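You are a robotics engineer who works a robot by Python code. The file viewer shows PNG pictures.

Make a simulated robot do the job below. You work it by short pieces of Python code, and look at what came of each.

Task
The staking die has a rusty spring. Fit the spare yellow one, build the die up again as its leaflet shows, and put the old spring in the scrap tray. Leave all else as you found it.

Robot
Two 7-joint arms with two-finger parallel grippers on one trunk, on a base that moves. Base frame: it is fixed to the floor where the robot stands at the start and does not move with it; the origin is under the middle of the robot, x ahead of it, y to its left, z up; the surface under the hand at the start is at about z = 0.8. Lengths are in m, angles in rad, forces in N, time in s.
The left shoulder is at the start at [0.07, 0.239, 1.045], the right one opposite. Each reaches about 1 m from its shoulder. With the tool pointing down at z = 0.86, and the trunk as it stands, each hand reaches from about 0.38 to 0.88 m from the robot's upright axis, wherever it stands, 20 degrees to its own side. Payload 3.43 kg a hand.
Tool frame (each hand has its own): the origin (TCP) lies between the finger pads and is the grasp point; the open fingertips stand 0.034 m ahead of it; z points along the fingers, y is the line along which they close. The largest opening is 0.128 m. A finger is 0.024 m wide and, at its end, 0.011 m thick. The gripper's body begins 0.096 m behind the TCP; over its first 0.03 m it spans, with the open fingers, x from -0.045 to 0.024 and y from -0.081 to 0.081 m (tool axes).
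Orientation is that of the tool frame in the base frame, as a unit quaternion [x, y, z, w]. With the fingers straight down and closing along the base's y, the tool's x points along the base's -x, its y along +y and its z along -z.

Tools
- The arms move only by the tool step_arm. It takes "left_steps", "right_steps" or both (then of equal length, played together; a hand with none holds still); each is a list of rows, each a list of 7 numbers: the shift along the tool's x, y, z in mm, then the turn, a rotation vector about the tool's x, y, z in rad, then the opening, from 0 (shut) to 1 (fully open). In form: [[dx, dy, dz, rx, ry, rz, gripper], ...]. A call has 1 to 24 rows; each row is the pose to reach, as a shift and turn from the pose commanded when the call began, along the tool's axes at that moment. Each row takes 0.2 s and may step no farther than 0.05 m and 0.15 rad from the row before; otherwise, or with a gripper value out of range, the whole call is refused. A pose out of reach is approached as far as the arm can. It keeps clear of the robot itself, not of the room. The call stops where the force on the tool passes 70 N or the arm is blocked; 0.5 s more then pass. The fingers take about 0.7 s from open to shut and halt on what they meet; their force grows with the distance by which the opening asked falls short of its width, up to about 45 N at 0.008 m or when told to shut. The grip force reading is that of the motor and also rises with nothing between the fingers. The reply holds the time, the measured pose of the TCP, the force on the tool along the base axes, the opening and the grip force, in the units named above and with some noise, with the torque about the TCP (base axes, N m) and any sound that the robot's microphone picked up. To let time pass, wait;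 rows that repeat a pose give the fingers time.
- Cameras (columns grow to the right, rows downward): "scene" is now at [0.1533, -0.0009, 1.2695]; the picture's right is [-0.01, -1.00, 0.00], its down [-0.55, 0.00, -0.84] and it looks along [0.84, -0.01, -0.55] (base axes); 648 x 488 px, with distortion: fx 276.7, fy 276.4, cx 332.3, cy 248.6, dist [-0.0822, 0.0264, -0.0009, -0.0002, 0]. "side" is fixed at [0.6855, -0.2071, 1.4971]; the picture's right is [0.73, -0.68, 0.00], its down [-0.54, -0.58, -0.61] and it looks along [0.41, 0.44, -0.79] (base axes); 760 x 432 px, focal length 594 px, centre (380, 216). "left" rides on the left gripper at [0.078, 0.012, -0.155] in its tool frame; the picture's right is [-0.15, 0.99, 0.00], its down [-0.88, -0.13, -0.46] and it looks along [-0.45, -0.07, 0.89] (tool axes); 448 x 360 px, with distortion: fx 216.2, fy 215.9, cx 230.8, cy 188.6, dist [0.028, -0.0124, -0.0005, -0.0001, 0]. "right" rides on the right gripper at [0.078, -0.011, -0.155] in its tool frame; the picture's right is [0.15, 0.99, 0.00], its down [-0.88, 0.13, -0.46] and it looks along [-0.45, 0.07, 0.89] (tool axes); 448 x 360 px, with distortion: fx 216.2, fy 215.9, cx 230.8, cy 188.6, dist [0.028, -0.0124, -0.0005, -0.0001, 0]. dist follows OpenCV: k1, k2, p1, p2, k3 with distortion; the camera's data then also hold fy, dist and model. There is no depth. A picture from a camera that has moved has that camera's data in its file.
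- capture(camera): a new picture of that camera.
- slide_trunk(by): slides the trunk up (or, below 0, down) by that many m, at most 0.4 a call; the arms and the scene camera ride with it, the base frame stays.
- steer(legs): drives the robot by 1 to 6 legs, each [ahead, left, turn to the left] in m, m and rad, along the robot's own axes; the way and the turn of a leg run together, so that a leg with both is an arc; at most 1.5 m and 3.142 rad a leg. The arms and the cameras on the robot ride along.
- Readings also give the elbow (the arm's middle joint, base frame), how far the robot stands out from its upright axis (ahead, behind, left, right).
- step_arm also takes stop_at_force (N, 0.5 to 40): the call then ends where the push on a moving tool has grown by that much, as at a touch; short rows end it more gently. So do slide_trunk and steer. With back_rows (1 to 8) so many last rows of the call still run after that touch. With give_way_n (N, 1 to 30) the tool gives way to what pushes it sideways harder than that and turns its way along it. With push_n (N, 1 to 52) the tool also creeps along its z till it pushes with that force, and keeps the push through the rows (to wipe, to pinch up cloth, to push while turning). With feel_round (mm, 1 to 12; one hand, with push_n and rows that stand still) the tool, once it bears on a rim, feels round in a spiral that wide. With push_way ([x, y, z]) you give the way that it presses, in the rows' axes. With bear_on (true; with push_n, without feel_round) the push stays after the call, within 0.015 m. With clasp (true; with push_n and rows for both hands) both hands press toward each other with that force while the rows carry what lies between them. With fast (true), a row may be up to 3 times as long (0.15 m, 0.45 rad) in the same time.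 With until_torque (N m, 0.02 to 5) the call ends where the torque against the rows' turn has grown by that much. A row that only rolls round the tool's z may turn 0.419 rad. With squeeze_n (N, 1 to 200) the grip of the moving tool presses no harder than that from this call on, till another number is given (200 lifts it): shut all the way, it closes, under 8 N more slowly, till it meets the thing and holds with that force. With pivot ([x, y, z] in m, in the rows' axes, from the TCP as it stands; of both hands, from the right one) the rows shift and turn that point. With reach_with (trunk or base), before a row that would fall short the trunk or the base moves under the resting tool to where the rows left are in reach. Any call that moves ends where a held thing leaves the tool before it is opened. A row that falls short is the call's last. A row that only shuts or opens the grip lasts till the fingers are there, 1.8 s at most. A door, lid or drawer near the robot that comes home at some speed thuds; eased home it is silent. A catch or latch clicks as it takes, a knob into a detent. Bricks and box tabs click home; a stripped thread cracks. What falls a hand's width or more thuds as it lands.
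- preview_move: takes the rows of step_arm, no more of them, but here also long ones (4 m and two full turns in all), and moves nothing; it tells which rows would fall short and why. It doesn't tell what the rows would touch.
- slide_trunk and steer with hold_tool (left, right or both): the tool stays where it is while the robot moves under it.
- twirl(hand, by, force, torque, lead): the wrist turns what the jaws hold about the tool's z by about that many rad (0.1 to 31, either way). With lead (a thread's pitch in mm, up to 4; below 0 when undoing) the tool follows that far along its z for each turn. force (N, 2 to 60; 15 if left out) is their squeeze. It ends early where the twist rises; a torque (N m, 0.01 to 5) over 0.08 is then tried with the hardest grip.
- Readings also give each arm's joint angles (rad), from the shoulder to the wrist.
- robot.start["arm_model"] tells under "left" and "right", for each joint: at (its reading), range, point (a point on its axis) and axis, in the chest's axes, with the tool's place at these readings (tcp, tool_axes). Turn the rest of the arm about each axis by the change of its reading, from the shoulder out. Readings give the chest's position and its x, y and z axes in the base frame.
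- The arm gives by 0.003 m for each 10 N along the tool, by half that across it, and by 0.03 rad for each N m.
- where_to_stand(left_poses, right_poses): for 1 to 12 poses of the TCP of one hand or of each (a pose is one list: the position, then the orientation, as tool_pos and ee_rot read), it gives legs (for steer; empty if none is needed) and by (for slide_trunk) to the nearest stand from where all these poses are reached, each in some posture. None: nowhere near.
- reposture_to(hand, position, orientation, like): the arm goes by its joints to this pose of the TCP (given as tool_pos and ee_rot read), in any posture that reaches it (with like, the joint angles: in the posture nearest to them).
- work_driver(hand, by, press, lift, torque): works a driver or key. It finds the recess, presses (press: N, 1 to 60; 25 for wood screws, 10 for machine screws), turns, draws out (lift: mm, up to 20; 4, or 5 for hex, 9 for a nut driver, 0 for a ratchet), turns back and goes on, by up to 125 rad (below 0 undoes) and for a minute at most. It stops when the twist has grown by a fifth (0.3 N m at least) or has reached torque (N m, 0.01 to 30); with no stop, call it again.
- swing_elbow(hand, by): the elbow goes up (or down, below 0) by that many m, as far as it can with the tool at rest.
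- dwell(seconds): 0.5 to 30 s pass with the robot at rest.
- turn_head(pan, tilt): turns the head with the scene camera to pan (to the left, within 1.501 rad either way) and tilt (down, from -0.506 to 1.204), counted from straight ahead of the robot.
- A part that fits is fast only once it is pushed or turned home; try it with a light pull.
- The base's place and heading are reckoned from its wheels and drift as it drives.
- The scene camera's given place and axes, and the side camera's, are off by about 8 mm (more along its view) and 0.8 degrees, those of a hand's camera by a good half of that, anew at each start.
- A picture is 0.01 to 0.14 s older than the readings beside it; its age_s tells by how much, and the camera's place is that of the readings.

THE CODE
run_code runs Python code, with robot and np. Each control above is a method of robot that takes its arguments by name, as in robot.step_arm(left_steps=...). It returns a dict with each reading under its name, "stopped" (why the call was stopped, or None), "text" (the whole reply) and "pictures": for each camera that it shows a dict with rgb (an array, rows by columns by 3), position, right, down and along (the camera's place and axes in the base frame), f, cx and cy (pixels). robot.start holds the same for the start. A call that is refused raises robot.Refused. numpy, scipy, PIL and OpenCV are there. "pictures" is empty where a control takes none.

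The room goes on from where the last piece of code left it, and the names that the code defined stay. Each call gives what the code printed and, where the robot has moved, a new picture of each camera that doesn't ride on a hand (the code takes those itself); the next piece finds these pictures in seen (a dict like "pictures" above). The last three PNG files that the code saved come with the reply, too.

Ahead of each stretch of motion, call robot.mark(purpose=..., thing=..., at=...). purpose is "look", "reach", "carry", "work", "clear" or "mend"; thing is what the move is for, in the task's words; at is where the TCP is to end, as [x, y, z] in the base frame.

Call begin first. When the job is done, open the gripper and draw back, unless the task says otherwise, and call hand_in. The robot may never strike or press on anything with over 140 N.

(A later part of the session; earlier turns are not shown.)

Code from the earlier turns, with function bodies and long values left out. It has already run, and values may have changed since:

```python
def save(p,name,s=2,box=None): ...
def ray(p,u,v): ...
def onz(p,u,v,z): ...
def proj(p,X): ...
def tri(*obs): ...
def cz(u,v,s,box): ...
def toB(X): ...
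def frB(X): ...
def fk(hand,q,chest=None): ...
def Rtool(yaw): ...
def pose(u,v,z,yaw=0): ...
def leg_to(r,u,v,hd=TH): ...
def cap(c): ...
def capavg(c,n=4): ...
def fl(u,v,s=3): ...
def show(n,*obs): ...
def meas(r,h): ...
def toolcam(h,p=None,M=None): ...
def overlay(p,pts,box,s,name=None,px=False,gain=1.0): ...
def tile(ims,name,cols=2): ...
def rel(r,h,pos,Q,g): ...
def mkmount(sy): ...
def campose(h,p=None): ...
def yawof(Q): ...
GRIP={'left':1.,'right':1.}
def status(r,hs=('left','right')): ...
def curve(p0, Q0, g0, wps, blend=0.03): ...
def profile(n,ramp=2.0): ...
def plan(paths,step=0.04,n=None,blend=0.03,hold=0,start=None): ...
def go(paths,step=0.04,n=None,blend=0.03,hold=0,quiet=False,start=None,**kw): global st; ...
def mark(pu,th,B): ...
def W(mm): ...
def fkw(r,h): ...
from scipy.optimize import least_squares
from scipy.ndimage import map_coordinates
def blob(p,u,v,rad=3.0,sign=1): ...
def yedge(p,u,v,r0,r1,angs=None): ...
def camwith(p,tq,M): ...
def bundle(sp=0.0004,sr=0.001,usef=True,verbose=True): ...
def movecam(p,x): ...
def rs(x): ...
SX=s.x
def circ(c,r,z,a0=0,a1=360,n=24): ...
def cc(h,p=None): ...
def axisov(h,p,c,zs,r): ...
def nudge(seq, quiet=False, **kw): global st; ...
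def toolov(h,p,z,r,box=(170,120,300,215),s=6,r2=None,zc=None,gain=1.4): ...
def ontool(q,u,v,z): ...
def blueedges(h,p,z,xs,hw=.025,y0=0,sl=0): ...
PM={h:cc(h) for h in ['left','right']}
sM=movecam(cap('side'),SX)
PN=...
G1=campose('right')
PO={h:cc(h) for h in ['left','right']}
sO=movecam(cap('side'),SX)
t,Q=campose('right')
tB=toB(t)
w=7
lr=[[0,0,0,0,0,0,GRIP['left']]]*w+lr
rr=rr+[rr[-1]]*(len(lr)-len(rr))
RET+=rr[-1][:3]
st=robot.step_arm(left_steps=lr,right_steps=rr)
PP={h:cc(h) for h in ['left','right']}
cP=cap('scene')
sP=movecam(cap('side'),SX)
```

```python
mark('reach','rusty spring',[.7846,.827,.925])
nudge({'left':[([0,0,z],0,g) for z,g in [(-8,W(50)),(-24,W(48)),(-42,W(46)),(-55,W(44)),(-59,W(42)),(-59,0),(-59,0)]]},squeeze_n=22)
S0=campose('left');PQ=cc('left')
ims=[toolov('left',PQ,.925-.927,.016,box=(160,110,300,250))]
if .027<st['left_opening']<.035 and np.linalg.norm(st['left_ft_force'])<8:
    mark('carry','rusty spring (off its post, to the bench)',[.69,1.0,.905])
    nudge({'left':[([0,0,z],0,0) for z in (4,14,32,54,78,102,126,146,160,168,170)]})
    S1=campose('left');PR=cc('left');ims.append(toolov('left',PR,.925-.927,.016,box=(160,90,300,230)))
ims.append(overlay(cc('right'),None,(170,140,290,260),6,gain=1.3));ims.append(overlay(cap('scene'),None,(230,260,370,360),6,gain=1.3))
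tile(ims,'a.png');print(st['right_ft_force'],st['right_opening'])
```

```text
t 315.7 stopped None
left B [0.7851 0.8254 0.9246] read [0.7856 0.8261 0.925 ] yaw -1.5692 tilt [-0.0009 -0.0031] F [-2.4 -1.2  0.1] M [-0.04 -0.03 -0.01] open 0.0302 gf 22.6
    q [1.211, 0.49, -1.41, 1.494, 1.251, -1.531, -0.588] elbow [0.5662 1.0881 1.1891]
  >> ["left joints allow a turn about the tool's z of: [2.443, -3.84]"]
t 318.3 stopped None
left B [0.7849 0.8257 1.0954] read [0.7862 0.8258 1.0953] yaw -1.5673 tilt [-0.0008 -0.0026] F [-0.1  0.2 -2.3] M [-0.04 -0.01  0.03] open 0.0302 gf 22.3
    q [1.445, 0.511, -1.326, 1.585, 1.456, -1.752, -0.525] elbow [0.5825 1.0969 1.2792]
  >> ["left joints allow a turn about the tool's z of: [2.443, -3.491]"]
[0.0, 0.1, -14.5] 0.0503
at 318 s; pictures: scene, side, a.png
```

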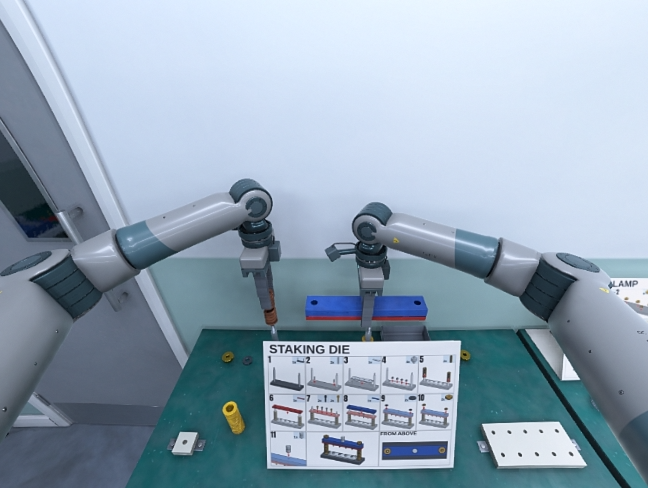

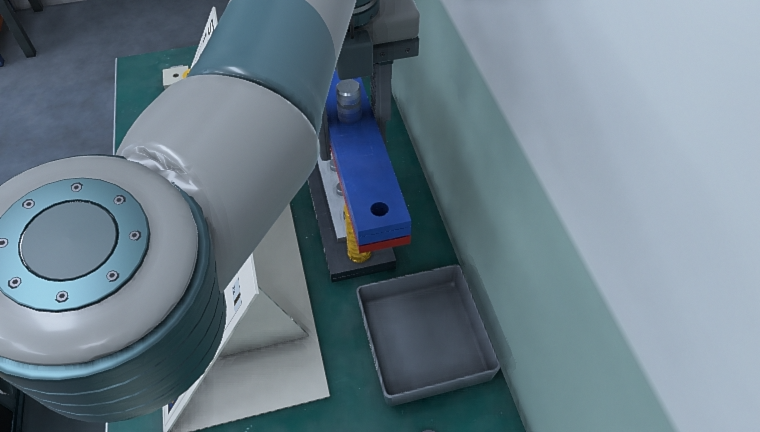

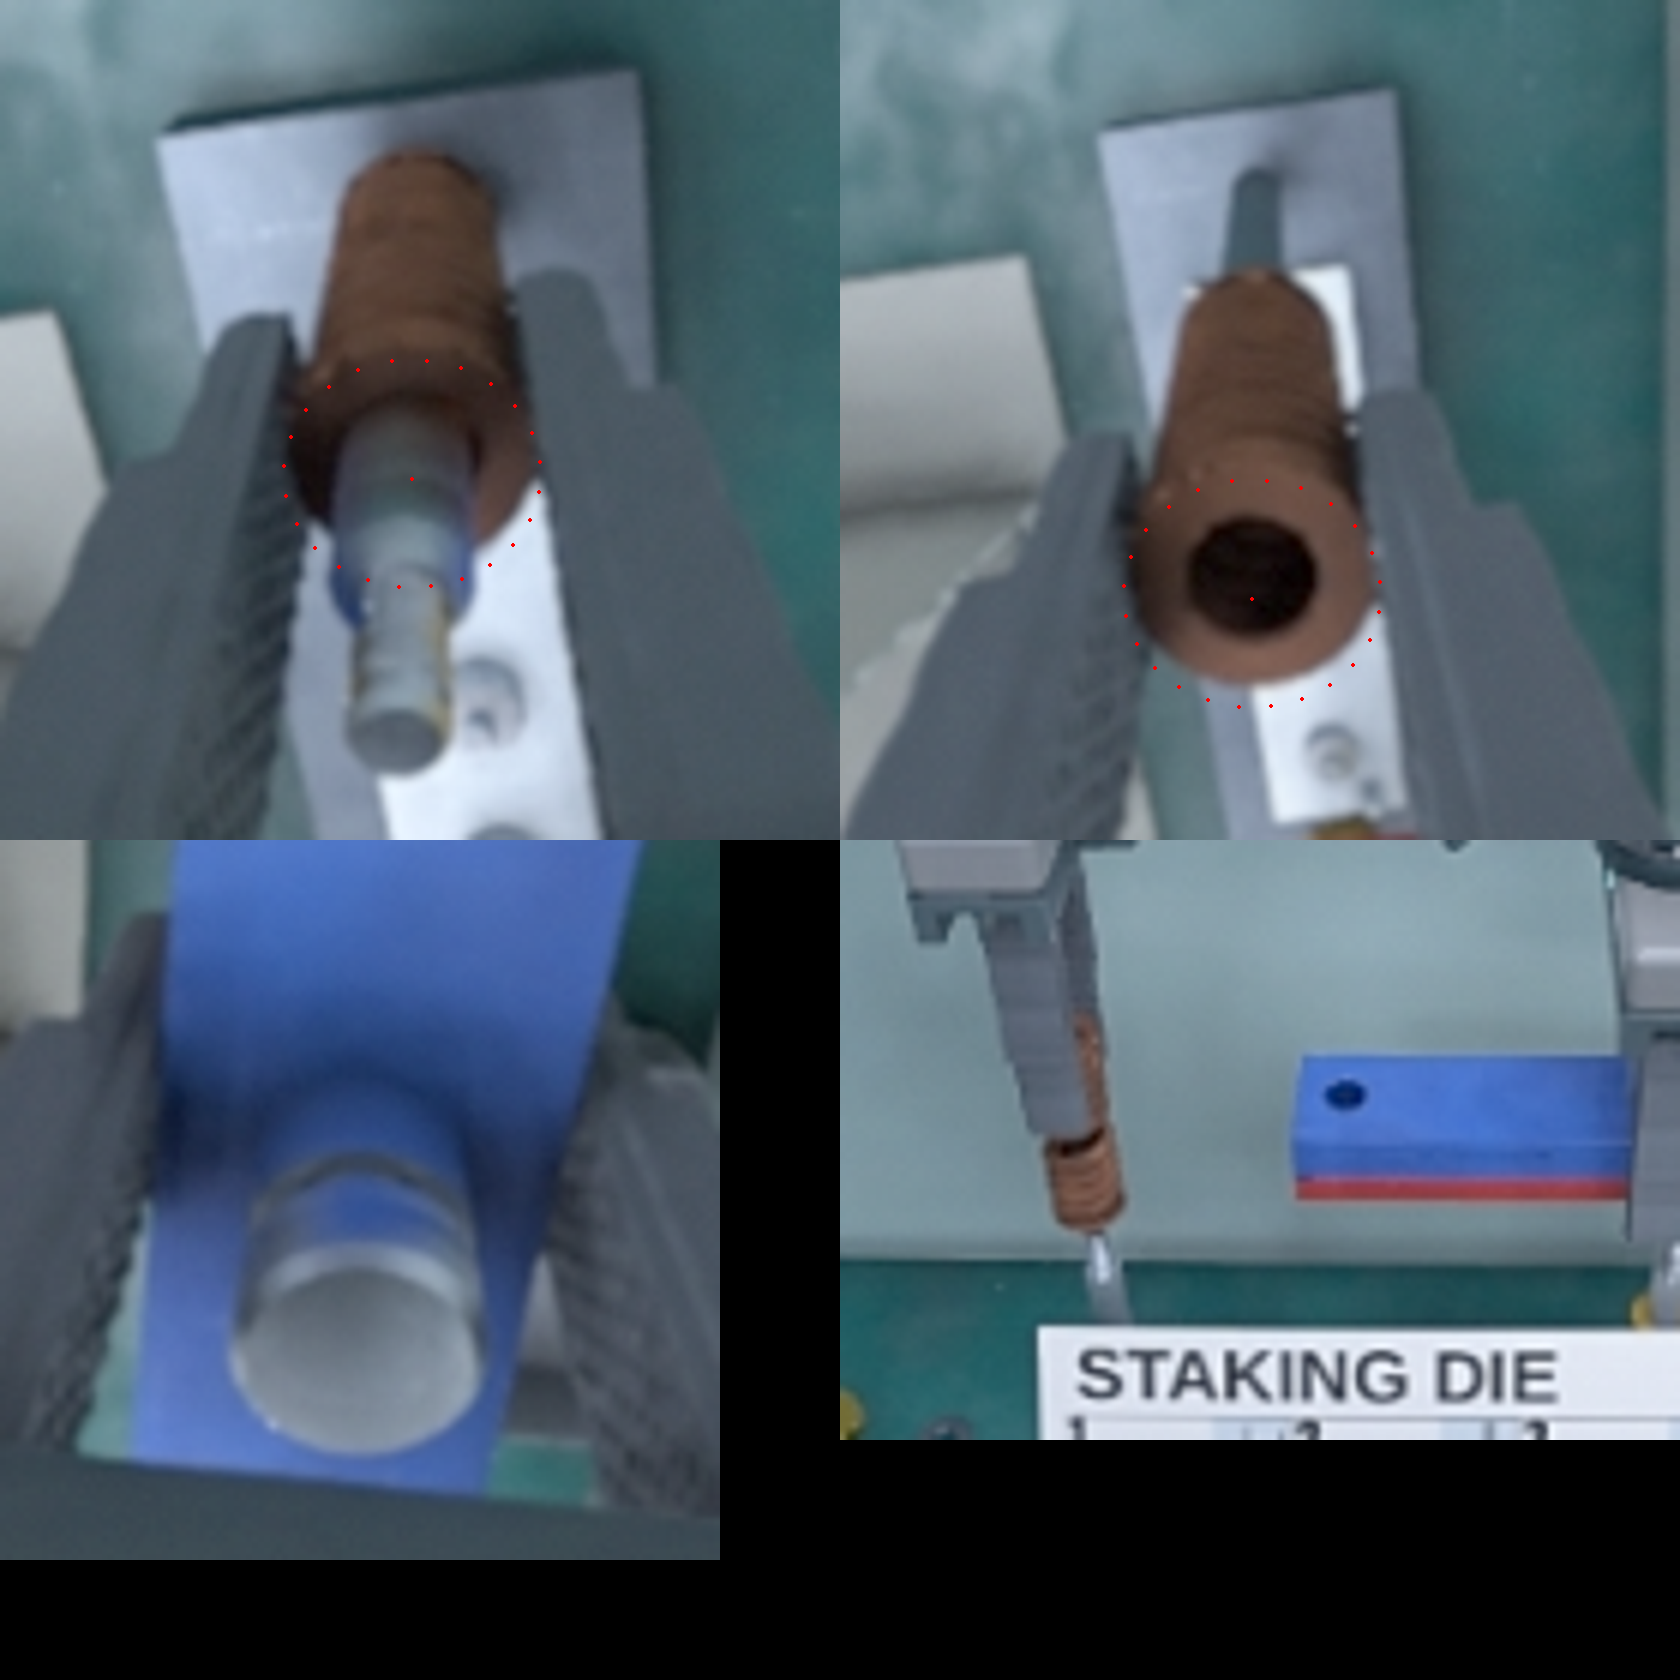

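```python
POLD=np.array([.68,.99])
go({'left':[([.765,.885,1.097],-1.57),([*POLD,1.0],-1.57),([*POLD,.918],-1.57)]},step=.04,blend=.025)
go({'left':[([*POLD,.895],-1.57)]},n=8,stop_at_force=4)
PS=cc('left');OLDPOSE=campose('left')
overlay(PS,None,(0,0,448,300),3,'a.png',gain=1.3);print(st['right_ft_force'],st['right_opening'])
```

```text
t 320.8 stopped None
left B [0.6783 0.9911 0.917 ] read [0.6795 0.9913 0.9187] yaw -1.5698 tilt [0.0009 0.0025] F [-1.2 -0.7 -2.4] M [ 0.01 -0.   -0.02] open 0.0302 gf 22.7
    q [1.103, 0.935, -1.382, 1.878, 1.25, -1.468, -0.641] elbow [0.447  1.2404 1.203 ]
  >> ["left joints allow a turn about the tool's z of: [2.269, -3.84]"]
t 322.8 stopped stopped in row 8 (left hand): the force on the tool changed by as much as was asked; the commanded pose now lies on the row's line, as far along as the tool got
left B [0.6818 0.9901 0.9032] read [0.6835 0.9919 0.9026] yaw -1.5695 tilt [0.0021 0.003 ] F [-0.5 -0.7 -0.4] M [ 0.01 -0.03  0.  ] open 0.0302 gf 23.1
    q [1.082, 0.922, -1.386, 1.85, 1.23, -1.447, -0.651] elbow [0.45   1.2379 1.1936]
  >> ["left joints allow a turn about the tool's z of: [2.269, -4.014]", "stopped in row 8 (left hand): the force on the tool changed by as much as was asked; the commanded pose now lies on the row's line, as far along as the tool got"]
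[0.5, 0.1, -16.0] 0.0503
at 323 s; pictures: scene, side, a.png
```

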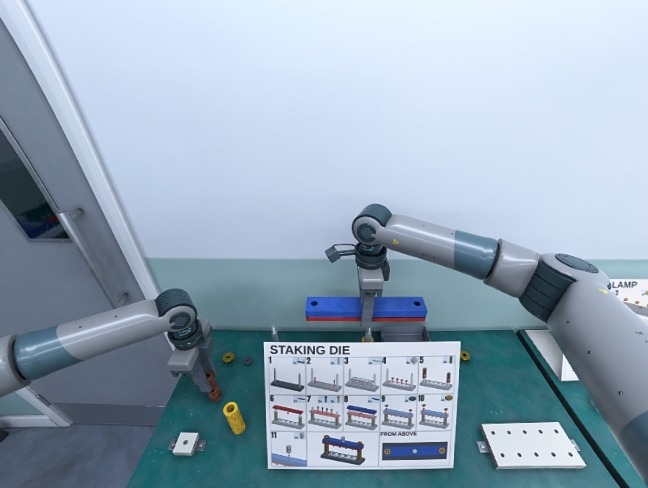

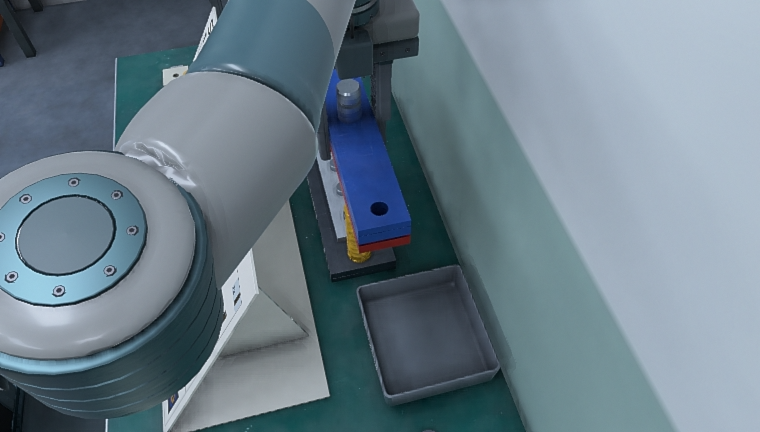

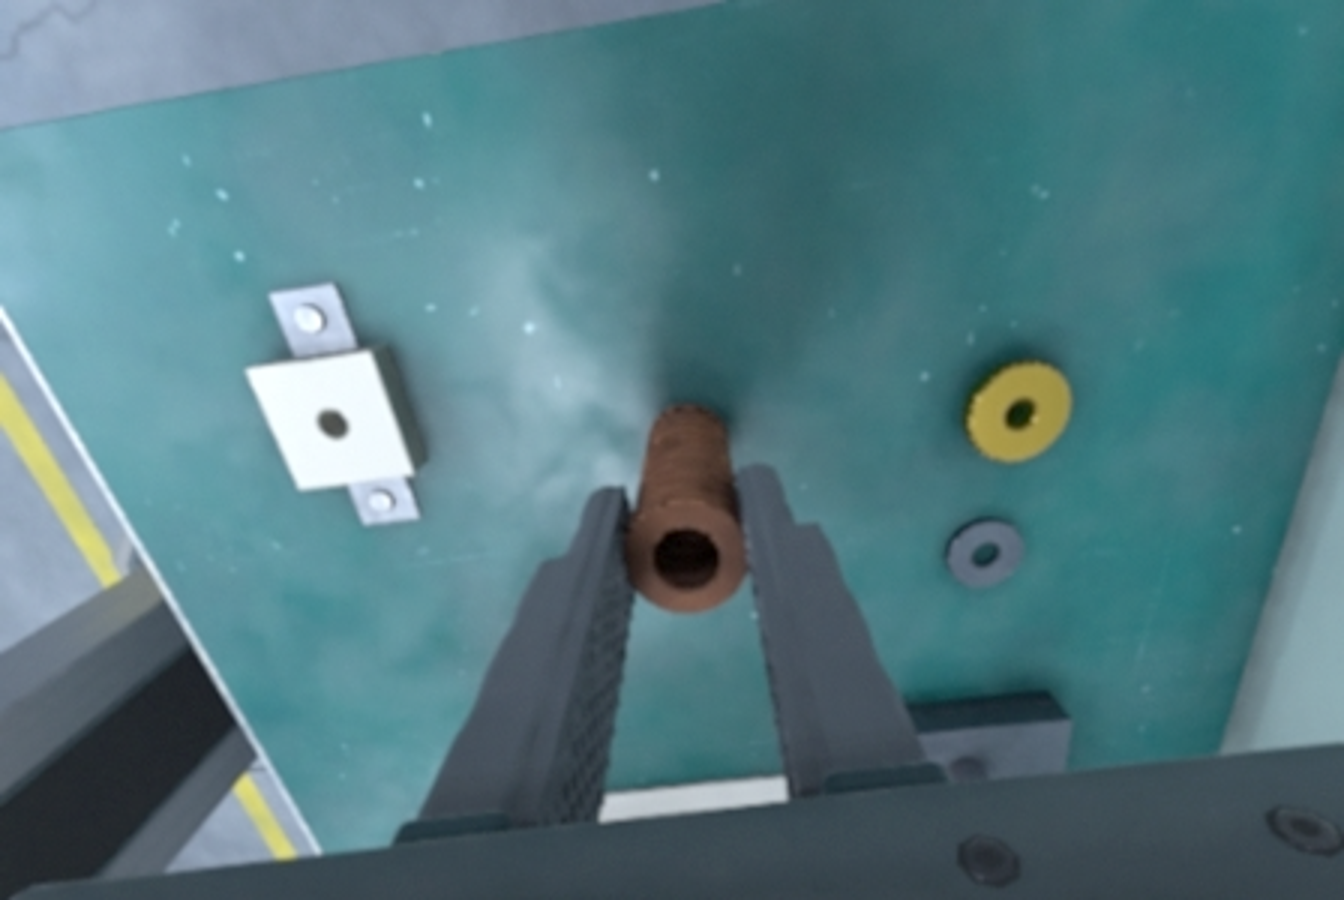

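```python
mark('clear','rusty spring',[*POLD,.96])
nudge({'left':[([0,0,0],0,W(54))]},quiet=True)
PSP=np.array([.5998,.9058])
mark('reach','spare yellow spring',[*PSP,.903])
t=toB(campose('left')[0])
go({'left':[([t[0],t[1],.965],-1.57,W(54)),([*PSP,.975],-1.57),([*PSP,.948],-1.57)]},step=.035,blend=.018)
PT=cc('left')
def fitring(h,p,r,z0,chan='y',r_in=None,angs=np.arange(-20,201,10),c0=(0,0),fixz=False,w=.004):
    # fits a level circle of radius r in tool axes to an edge in the picture; gives x,y,z,rms
    q=toolcam(h,p);im=p['rgb'].astype(float)
    g={'y':(im[...,0]+im[...,1])/2-im[...,2],'r':im[...,0]-im[...,1],'g':im.mean(2),'-g':-im.mean(2),'ng':im[...,0]-im[...,1]*.5-im[...,2]*.5}[chan]
    c=np.array([c0[0],c0[1],z0],float)
    for it in range(3):
        E=[]
        for a in np.radians(angs):
            d=np.array([-np.sin(a),np.cos(a),0]);rs=np.arange(r-w,r+w,.0001);uv=proj(q,c+rs[:,None]*d)
            I=map_coordinates(g,[uv[:,1],uv[:,0]],order=3,mode='nearest');I=np.convolve(I,np.ones(7)/7,'same');E.append(uv[np.argmin(np.gradient(I)[5:-5])+5])
        f=lambda x:np.array([np.linalg.norm(ontool(q,u,v,z0 if fixz else x[2])[:2]-x[:2])-r for u,v in E])*1000
        s=least_squares(f,c,loss='soft_l1',f_scale=.2,x_scale=.001);c=s.x
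        if fixz: c[2]=z0
    return (c*1000).round(2),round(float(np.median(np.abs(s.fun))),2)
z=toB(campose('left')[0])[2]-.905
print(z,fitring('left',PT,.0158,z,fixz=True),fitring('left',PT,.0158,z),fitring('left',PT,.0085,z,chan='-g',angs=np.arange(0,360,15),fixz=True))
tile([toolov('left',PT,z,.016,box=(160,90,300,230)),overlay(cc('right'),None,(170,140,290,260),6,gain=1.3)],'a.png')
```

```text
t 325.7 stopped None
left B [0.599  0.9061 0.9463] read [0.6018 0.9077 0.9465] yaw -1.5694 tilt [-0.004 -0.006] F [0.3 0.5 0.1] M [-0.01  0.03  0.03] open 0.0543 gf 0.0
    q [1.089, 0.864, -1.379, 2.18, 1.204, -1.6, -0.291] elbow [0.466  1.2195 1.1861]
  >> ["left joints allow a turn about the tool's z of: [2.793, -3.491]"]
0.041268485397049415 (array([ 0.55,  1.42, 41.27]), 0.11) (array([ 0.98,  1.47, 40.37]), 0.09) (array([ 0.71,  1.35, 41.27]), 0.09)
at 326 s; pictures: scene, side, a.png
```

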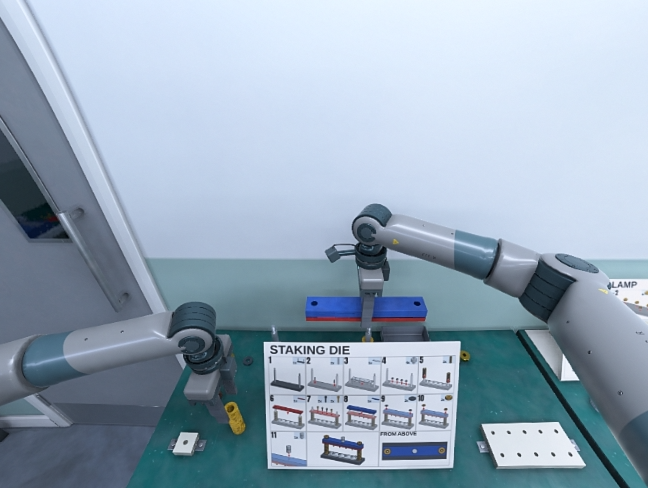

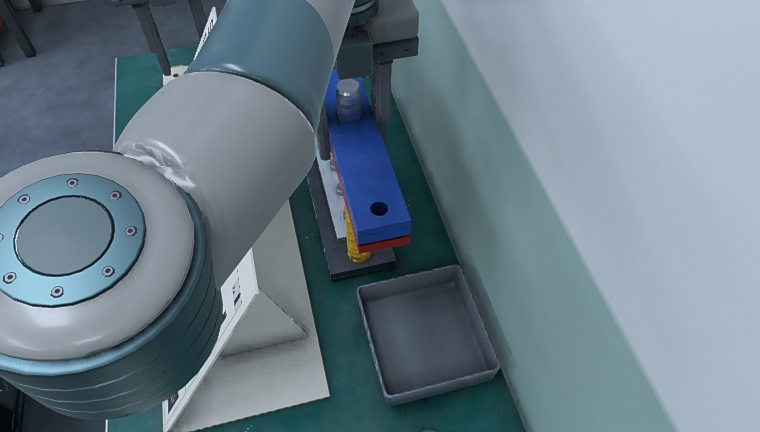

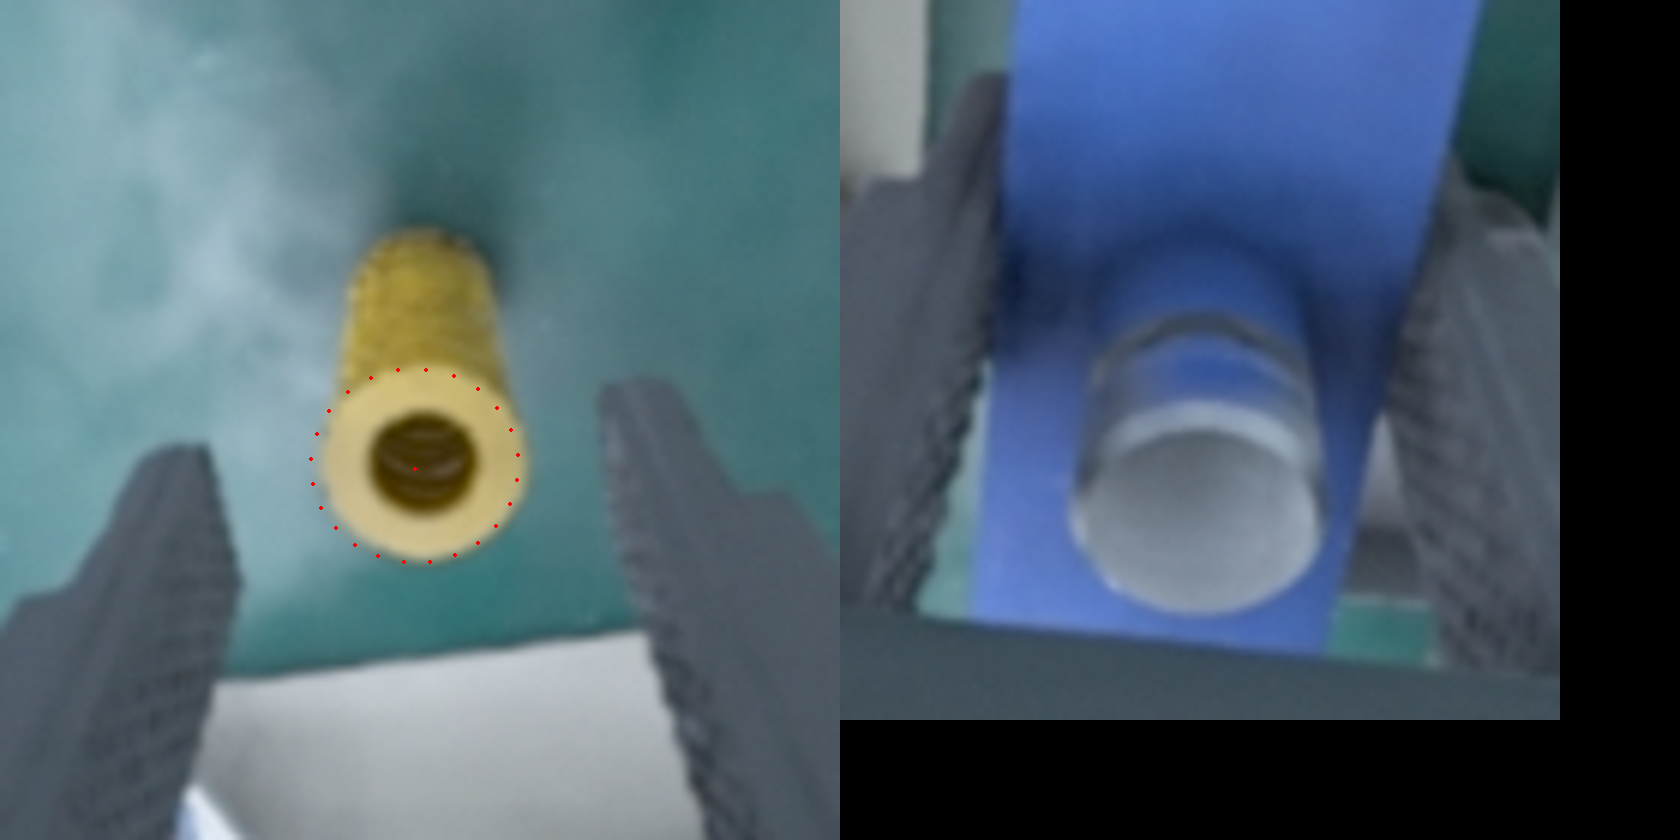

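```python
t=toB(campose('left')[0]);tg=[t[0]+.0016,t[1]+.0009,.903]
rows=plan({'left':[(tg,-1.57,W(42))]},n=5)['left_steps'];rows+=[rows[-1][:6]+[0.]]*2
st=robot.step_arm(left_steps=rows,squeeze_n=22);GRIP['left']=0.;status(st,['left'])
PU=cc('left');print(fitring('left',PU,.0085,-.001,chan='-g',angs=np.arange(0,360,15),fixz=True))
ims=[toolov('left',PU,-.001,.016,box=(160,90,300,230))]
if .027<st['left_opening']<.035:
    mark('carry','spare yellow spring (onto the left post)',[.785,.826,.924])
    go({'left':[([tg[0],tg[1],.96],-1.57,0),([.73,.905,1.10],-1.57),([.7848,.826,1.11],-1.57),([.7848,.826,1.094],-1.57)]},step=.04,blend=.02)
    PV=cc('left');ims+=[toolov('left',PV,-.001,.016,box=(160,90,300,230)),overlay(cap('scene'),None,(230,260,370,360),6,gain=1.3),toolov('left',PR,-.001,.016,box=(160,90,300,230))]
tile(ims,'a.png')
```

```text
t 328.8 stopped None
left B [0.6008 0.9071 0.9023] read [0.603  0.9088 0.902 ] yaw -1.5689 tilt [-0.0031  0.006 ] F [0.  1.4 0.8] M [0.05 0.01 0.04] open 0.0317 gf 21.3
    q [1.035, 0.855, -1.426, 2.121, 1.129, -1.518, -0.323] elbow [0.4621 1.217  1.167 ]
  >> ["left joints allow a turn about the tool's z of: [2.793, -3.665]"]
(array([-0.19,  0.31, -1.  ]), 0.2)
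t 331.5 stopped None
left B [0.7852 0.824  1.0945] read [0.7862 0.8246 1.0933] yaw -1.5694 tilt [ 0.0011 -0.003 ] F [-0.2 -0.  -1.7] M [ 0.   -0.02 -0.02] open 0.0317 gf 22.3
    q [1.422, 0.503, -1.3, 1.581, 1.436, -1.768, -0.525] elbow [0.5835 1.0927 1.2696]
  >> ["left joints allow a turn about the tool's z of: [2.443, -3.491]"]
at 331 s; pictures: scene, side, a.png
```

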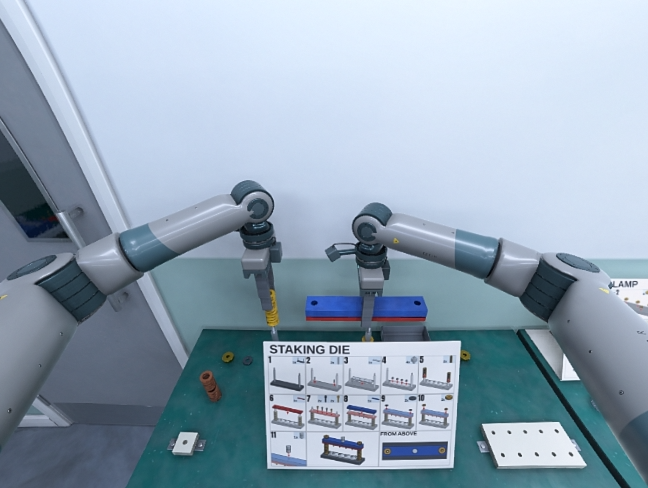

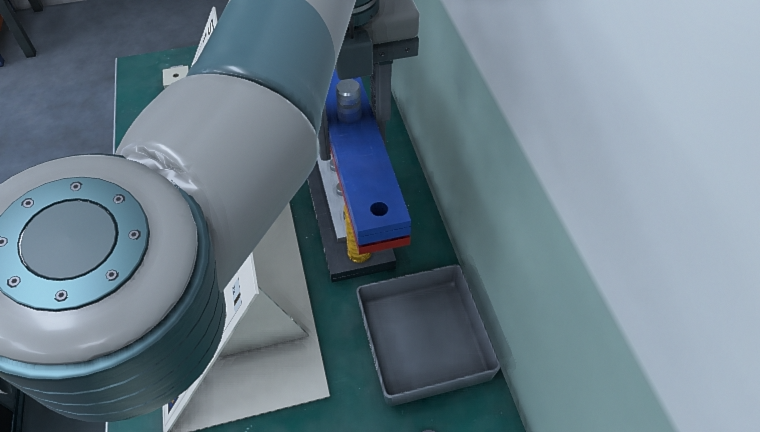

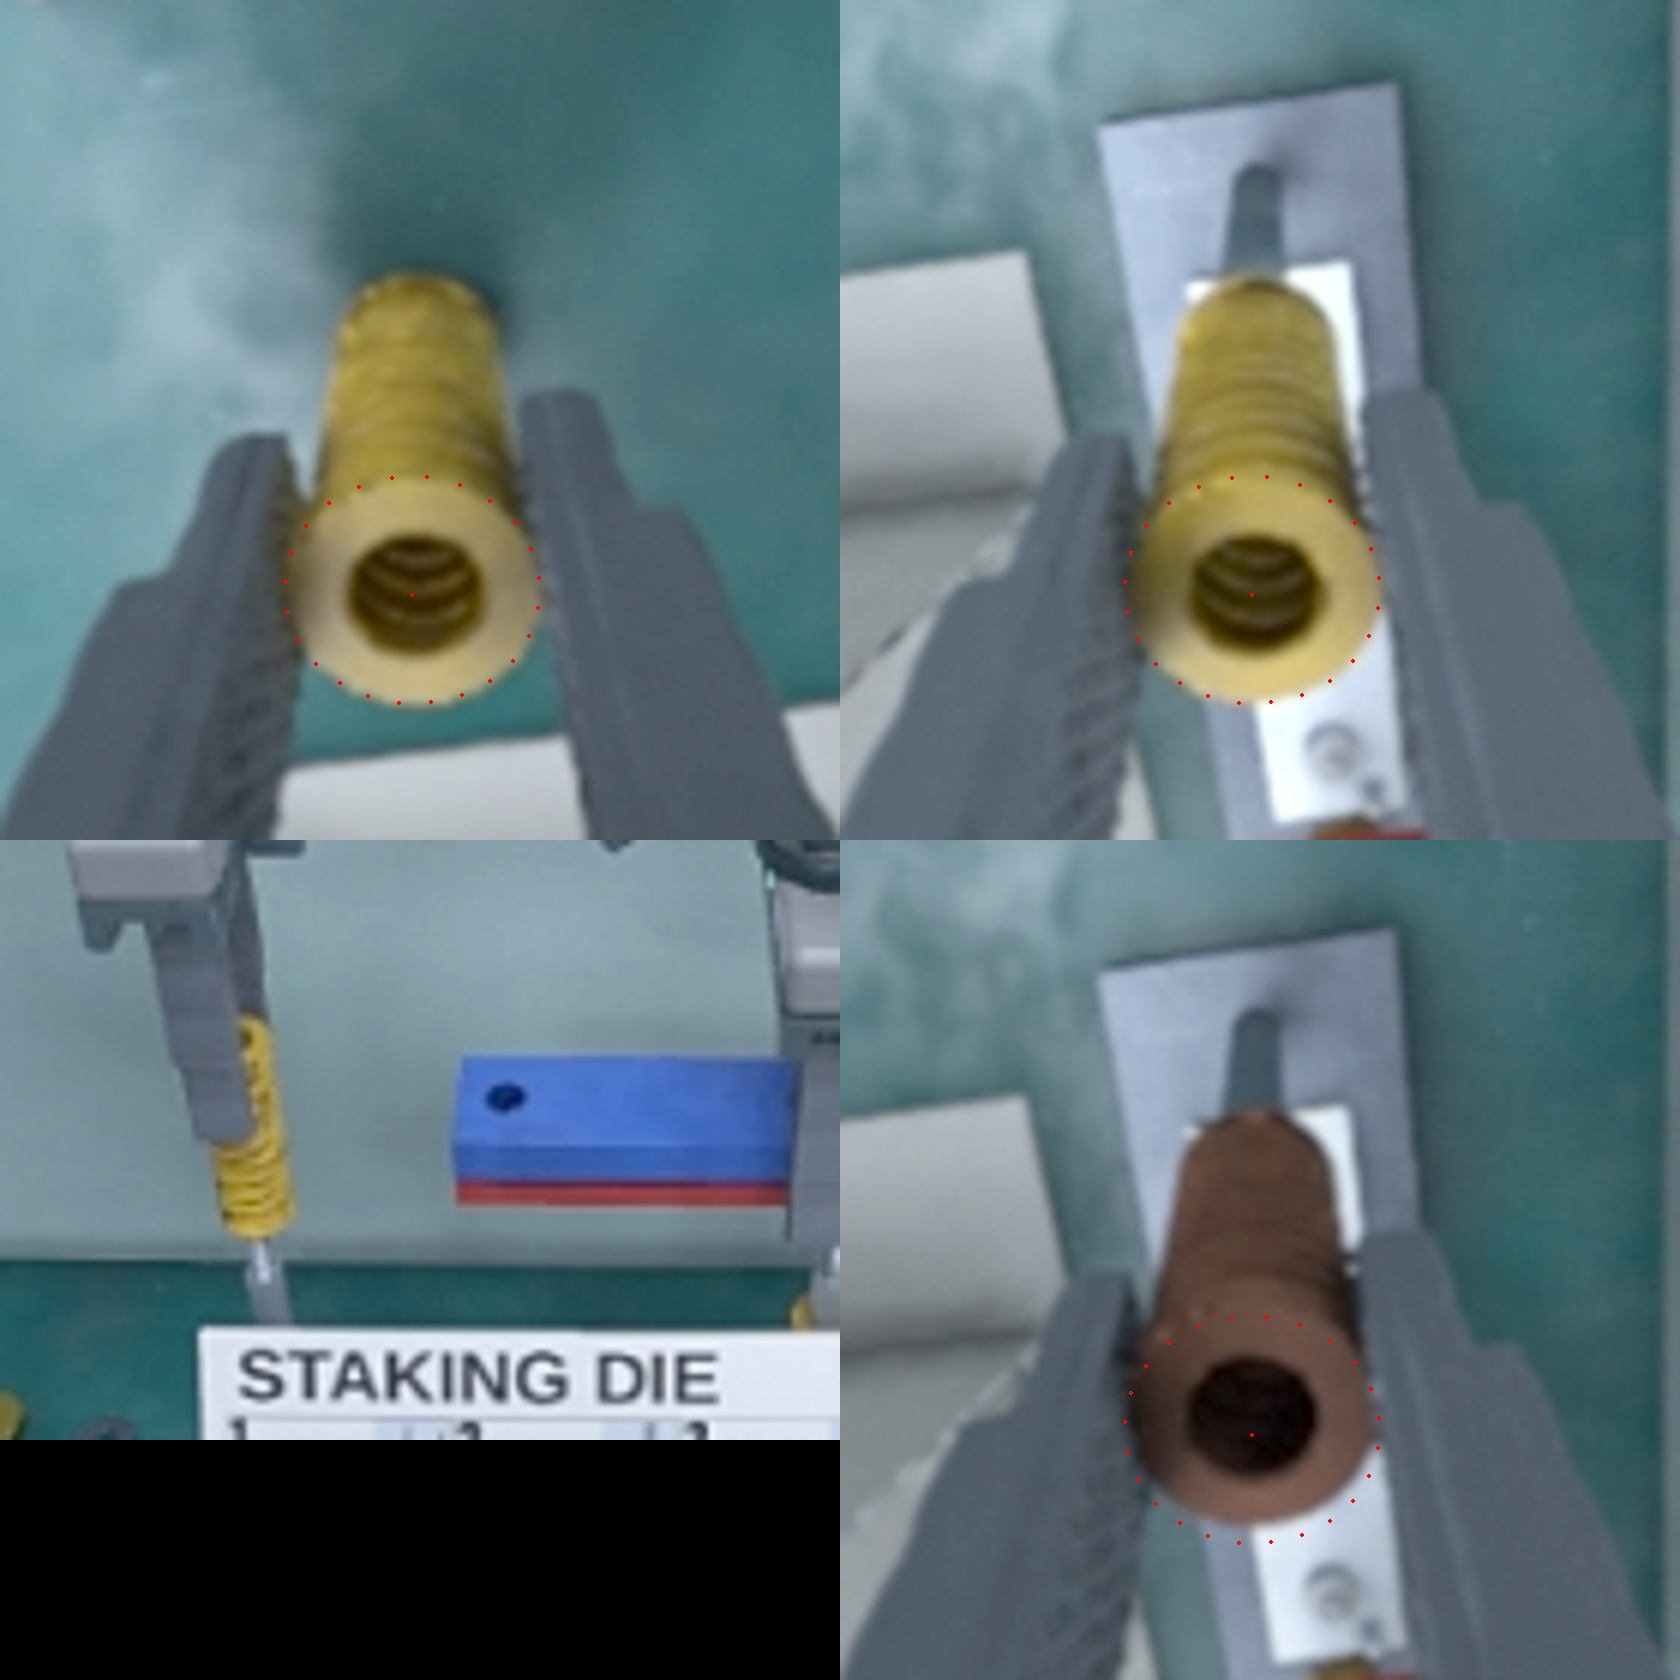

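```python
q=toolcam('left',PV);t,Q=campose('left');print(toB(t),yawof(Q))
for nm,p,tq in [('new',PV,(t,Q)),('old',PR,S1)]:
    zf=toB(tq[0])[2]-.8225
    c=[ontool(q,*cz(u,v,6,(160,90)),zf) for u,v in ([(258,127),(555,83)] if nm=='new' else [(258,131),(554,91)])]
    mid=(c[0]+c[1])/2;print(nm,'base end',mid,np.linalg.norm(c[0]-c[1]),'foot',ontool(q,*cz(417,162 if nm=='new' else 168,6,(160,90)),zf)-[.008,0,0],'spring bottom',ontool(q,*cz(416,272 if nm=='new' else 269,6,(160,90)),.103 if nm=='new' else .1035)-[.016,0,0])
    print('   post in tool axes by model',[tq[1].inv().apply(frB([.7846,.827,z])-tq[0]) for z in (.8225,.979)])
```

```text
[0.7852 0.824  1.0945] (np.float64(-1.5693783852424679), array([ 0.0011, -0.003 ]))
new base end [ 0.0259 -0.0004  0.272 ] 0.09065293399753445 foot [0.0012 0.0006 0.272 ] spring bottom [-0.0005  0.0022  0.103 ]
   post in tool axes by model [array([ 0.0022, -0.0003,  0.272 ]), array([ 0.0027, -0.0004,  0.1155])]
old base end [ 0.0242 -0.0008  0.2729] 0.09058359614054079 foot [-0.0007  0.0003  0.2729] spring bottom [-0.      0.0023  0.1035]
   post in tool axes by model [array([ 0.0006, -0.0005,  0.2729]), array([ 0.001 , -0.0004,  0.1164])]
at 331 s; pictures: none, as the robot has not moved
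```

```python
nudge({'left':[([-.4*k,2.6*k,z],0,0) for k,z in [(.6,-2),(1,-6),(1,-11),(1,-16),(1,-21),(1,-26),(1,-31),(1,-36),(1,-41),(1,-46),(1,-51)]]},stop_at_force=7)
PW=cc('left')
tile([toolov('left',PW,-.001,.016,box=(160,90,300,230)),overlay(cap('scene'),None,(230,270,370,370),6,gain=1.3)],'a.png')
```

```text
t 335.0 stopped None
left B [0.7856 0.8273 1.0427] read [0.7871 0.8288 1.0434] yaw -1.5704 tilt [ 0.0017 -0.0025] F [-0.1  0.4 -2.1] M [-0.    0.09  0.03] open 0.0317 gf 22.2
    q [1.353, 0.511, -1.323, 1.578, 1.375, -1.707, -0.545] elbow [0.5784 1.0963 1.2446]
  >> ["left joints allow a turn about the tool's z of: [2.443, -3.665]"]
at 335 s; pictures: scene, side, a.png
```

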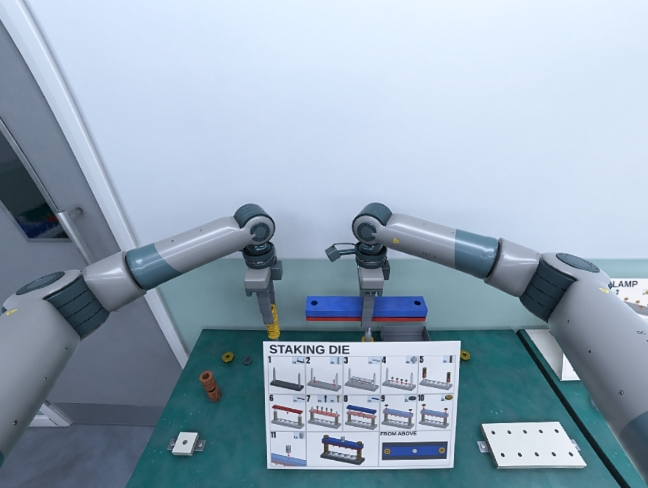

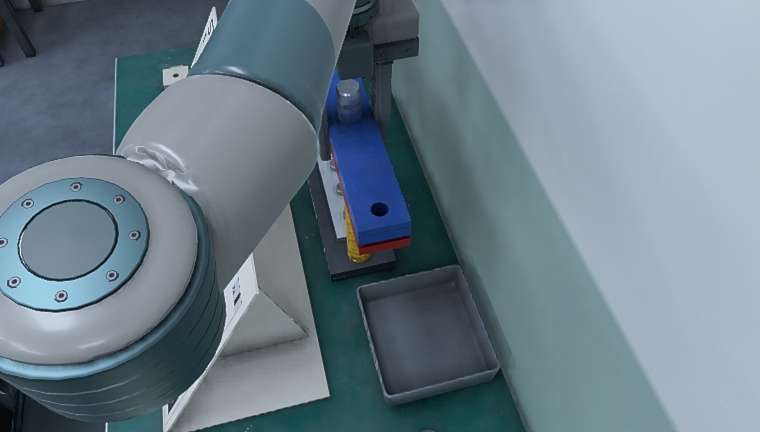

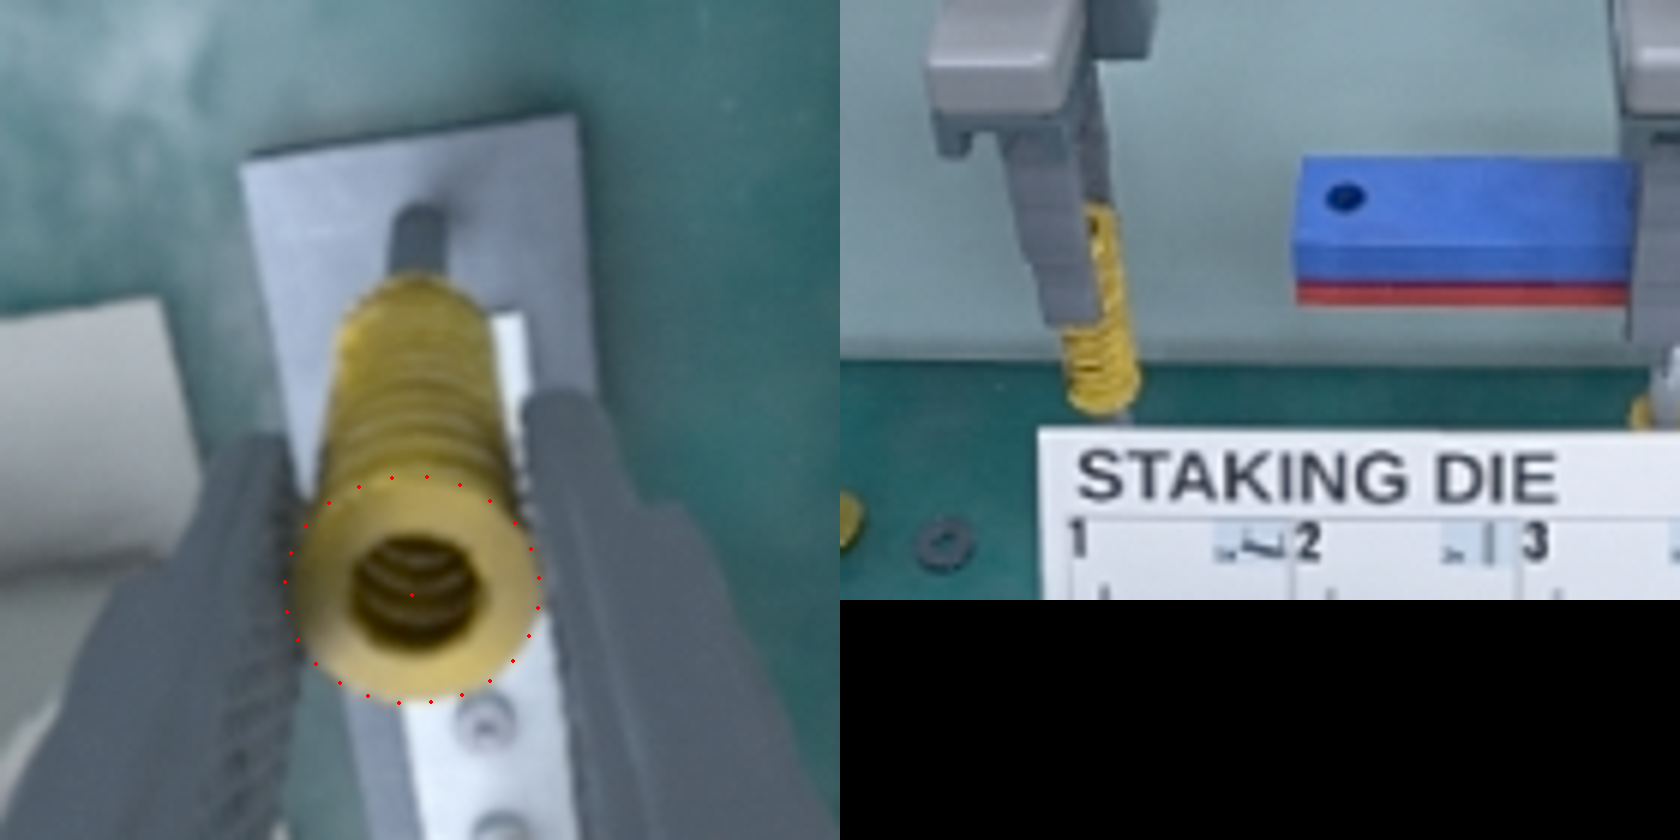

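```python
s2=cap('side');c2=cap('scene')
tile([overlay(sP,None,(350,205,420,260),12,gain=1.6),overlay(s2,None,(350,205,420,260),12,gain=1.6),overlay(cP,None,(300,288,432,332),6.3,gain=1.3),overlay(c2,None,(300,288,432,332),6.3,gain=1.3)],'a.png')
print(st['right_ft_force'],st['right_moment'],st['right_opening'],st['right_finger_force'])
```

```text
[0.2, -0.7, -15.0] [-0.01, -0.01, 0.0] 0.0503 45.3
at 335 s; pictures: a.png
```

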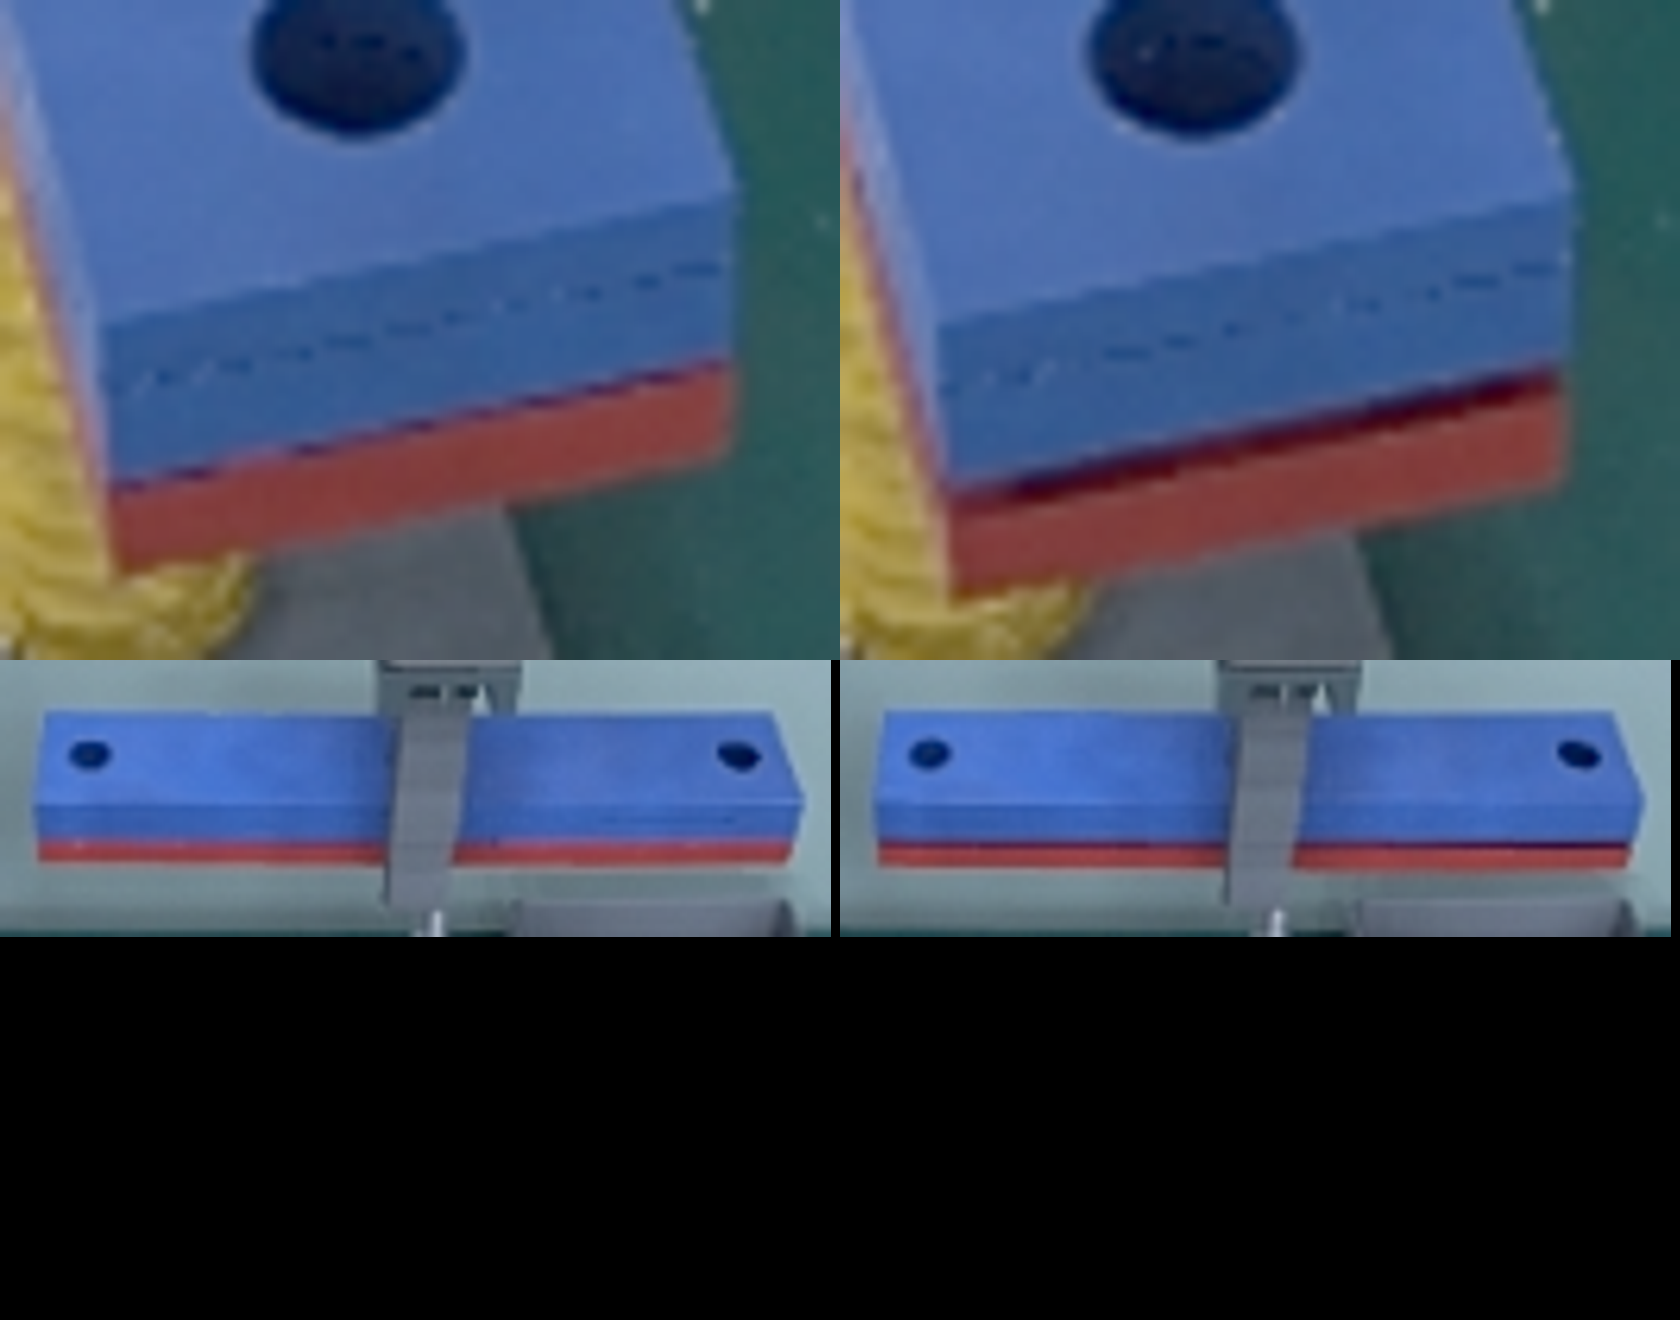

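```python
dz=.9238-toB(campose('left')[0])[2];dz*=1000
nudge({'left':[([0,0,z],0,0) for z in (-10,-32,-58,-84,-104,dz+5,dz+1,dz)]},quiet=True)
fz=st['left_ft_force'];print('seat',toB(campose('left')[0]),fz)
PX=cc('left')
ok=abs(toB(campose('left')[0])[2]-.9238)<.004 and st['stopped'] is None
if ok:
    mark('clear','yellow spring',[.784,.9056,1.05])
    nudge({'left':[([0,0,0],0,W(50))]},quiet=True)
    t=toB(campose('left')[0])
    lr=plan({'left':[([t[0],t[1],1.035],-1.57,W(50)),([.7839,.9056,1.0518],-1.57,W(46))]},n=7,blend=.015)['left_steps']
    UP=9.
    rr=[[0,0,0,0,0,0,0.]]*4+[[-RET[0]*k,-RET[1]*k,z,0,0,0,0.] for k,z in [(.06,0),(.2,0),(.4,0),(.62,0),(.82,2),(.95,8),(1,20),(1,-RET[2]-UP-5),(1,-RET[2]-UP)]]
    lr=lr+[lr[-1]]*(len(rr)-len(lr))
    mark('carry','blue and red plates with the punches (back onto the posts)',[.7825,.6988,.9415])
    st=robot.step_arm(left_steps=lr,right_steps=[[float(a) for a in r] for r in rr]);GRIP['left']=W(46);status(st)
    PY={h:cc(h) for h in ['left','right']};sY=movecam(cap('side'),SX);cY=cap('scene')
    print('ref',toB(G1[0]),yawof(G1[1]))
    tile([overlay(sO,None,(310,105,400,235),6,gain=1.5),overlay(sY,None,(310,105,400,235),6,gain=1.5),overlay(PO['left'],None,(190,160,290,270),7,gain=1.3),overlay(PY['left'],None,(190,160,290,270),7,gain=1.3)],'a.png')
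```

```text
seat [0.7842 0.8263 0.9252] [1.4, 1.5, 0.5]
t 341.1 stopped None
left B [0.7849 0.9073 1.0489] read [0.7852 0.9084 1.0498] yaw -1.5729 tilt [0.0028 0.0002] F [ 0.8  0.2 -0.9] M [ 0.01 -0.    0.04] open 0.0464 gf 0.0
    q [1.344, 0.656, -1.3, 1.606, 1.391, -1.7, -0.663] elbow [0.546  1.153  1.2527]
right B [0.7837 0.6995 1.0088] read [0.7828 0.6998 1.008 ] yaw -1.5845 tilt [0.0033 0.0011] F [  0.1  -0.3 -14.8] M [0.   0.01 0.02] open 0.0503 gf 44.8
    q [1.374, 0.159, -1.456, 1.351, -1.782, 1.607, -0.377] elbow [0.6222 0.4003 1.2427]
  >> ["left joints allow a turn about the tool's z of: [2.269, -3.665]", "right joints allow a turn about the tool's z of: [3.491, -2.618]"]
ref [0.7825 0.6985 1.0004] (np.float64(-1.5851517613193744), array([0.0036, 0.0007]))
at 341 s; pictures: scene, side, a.png
```

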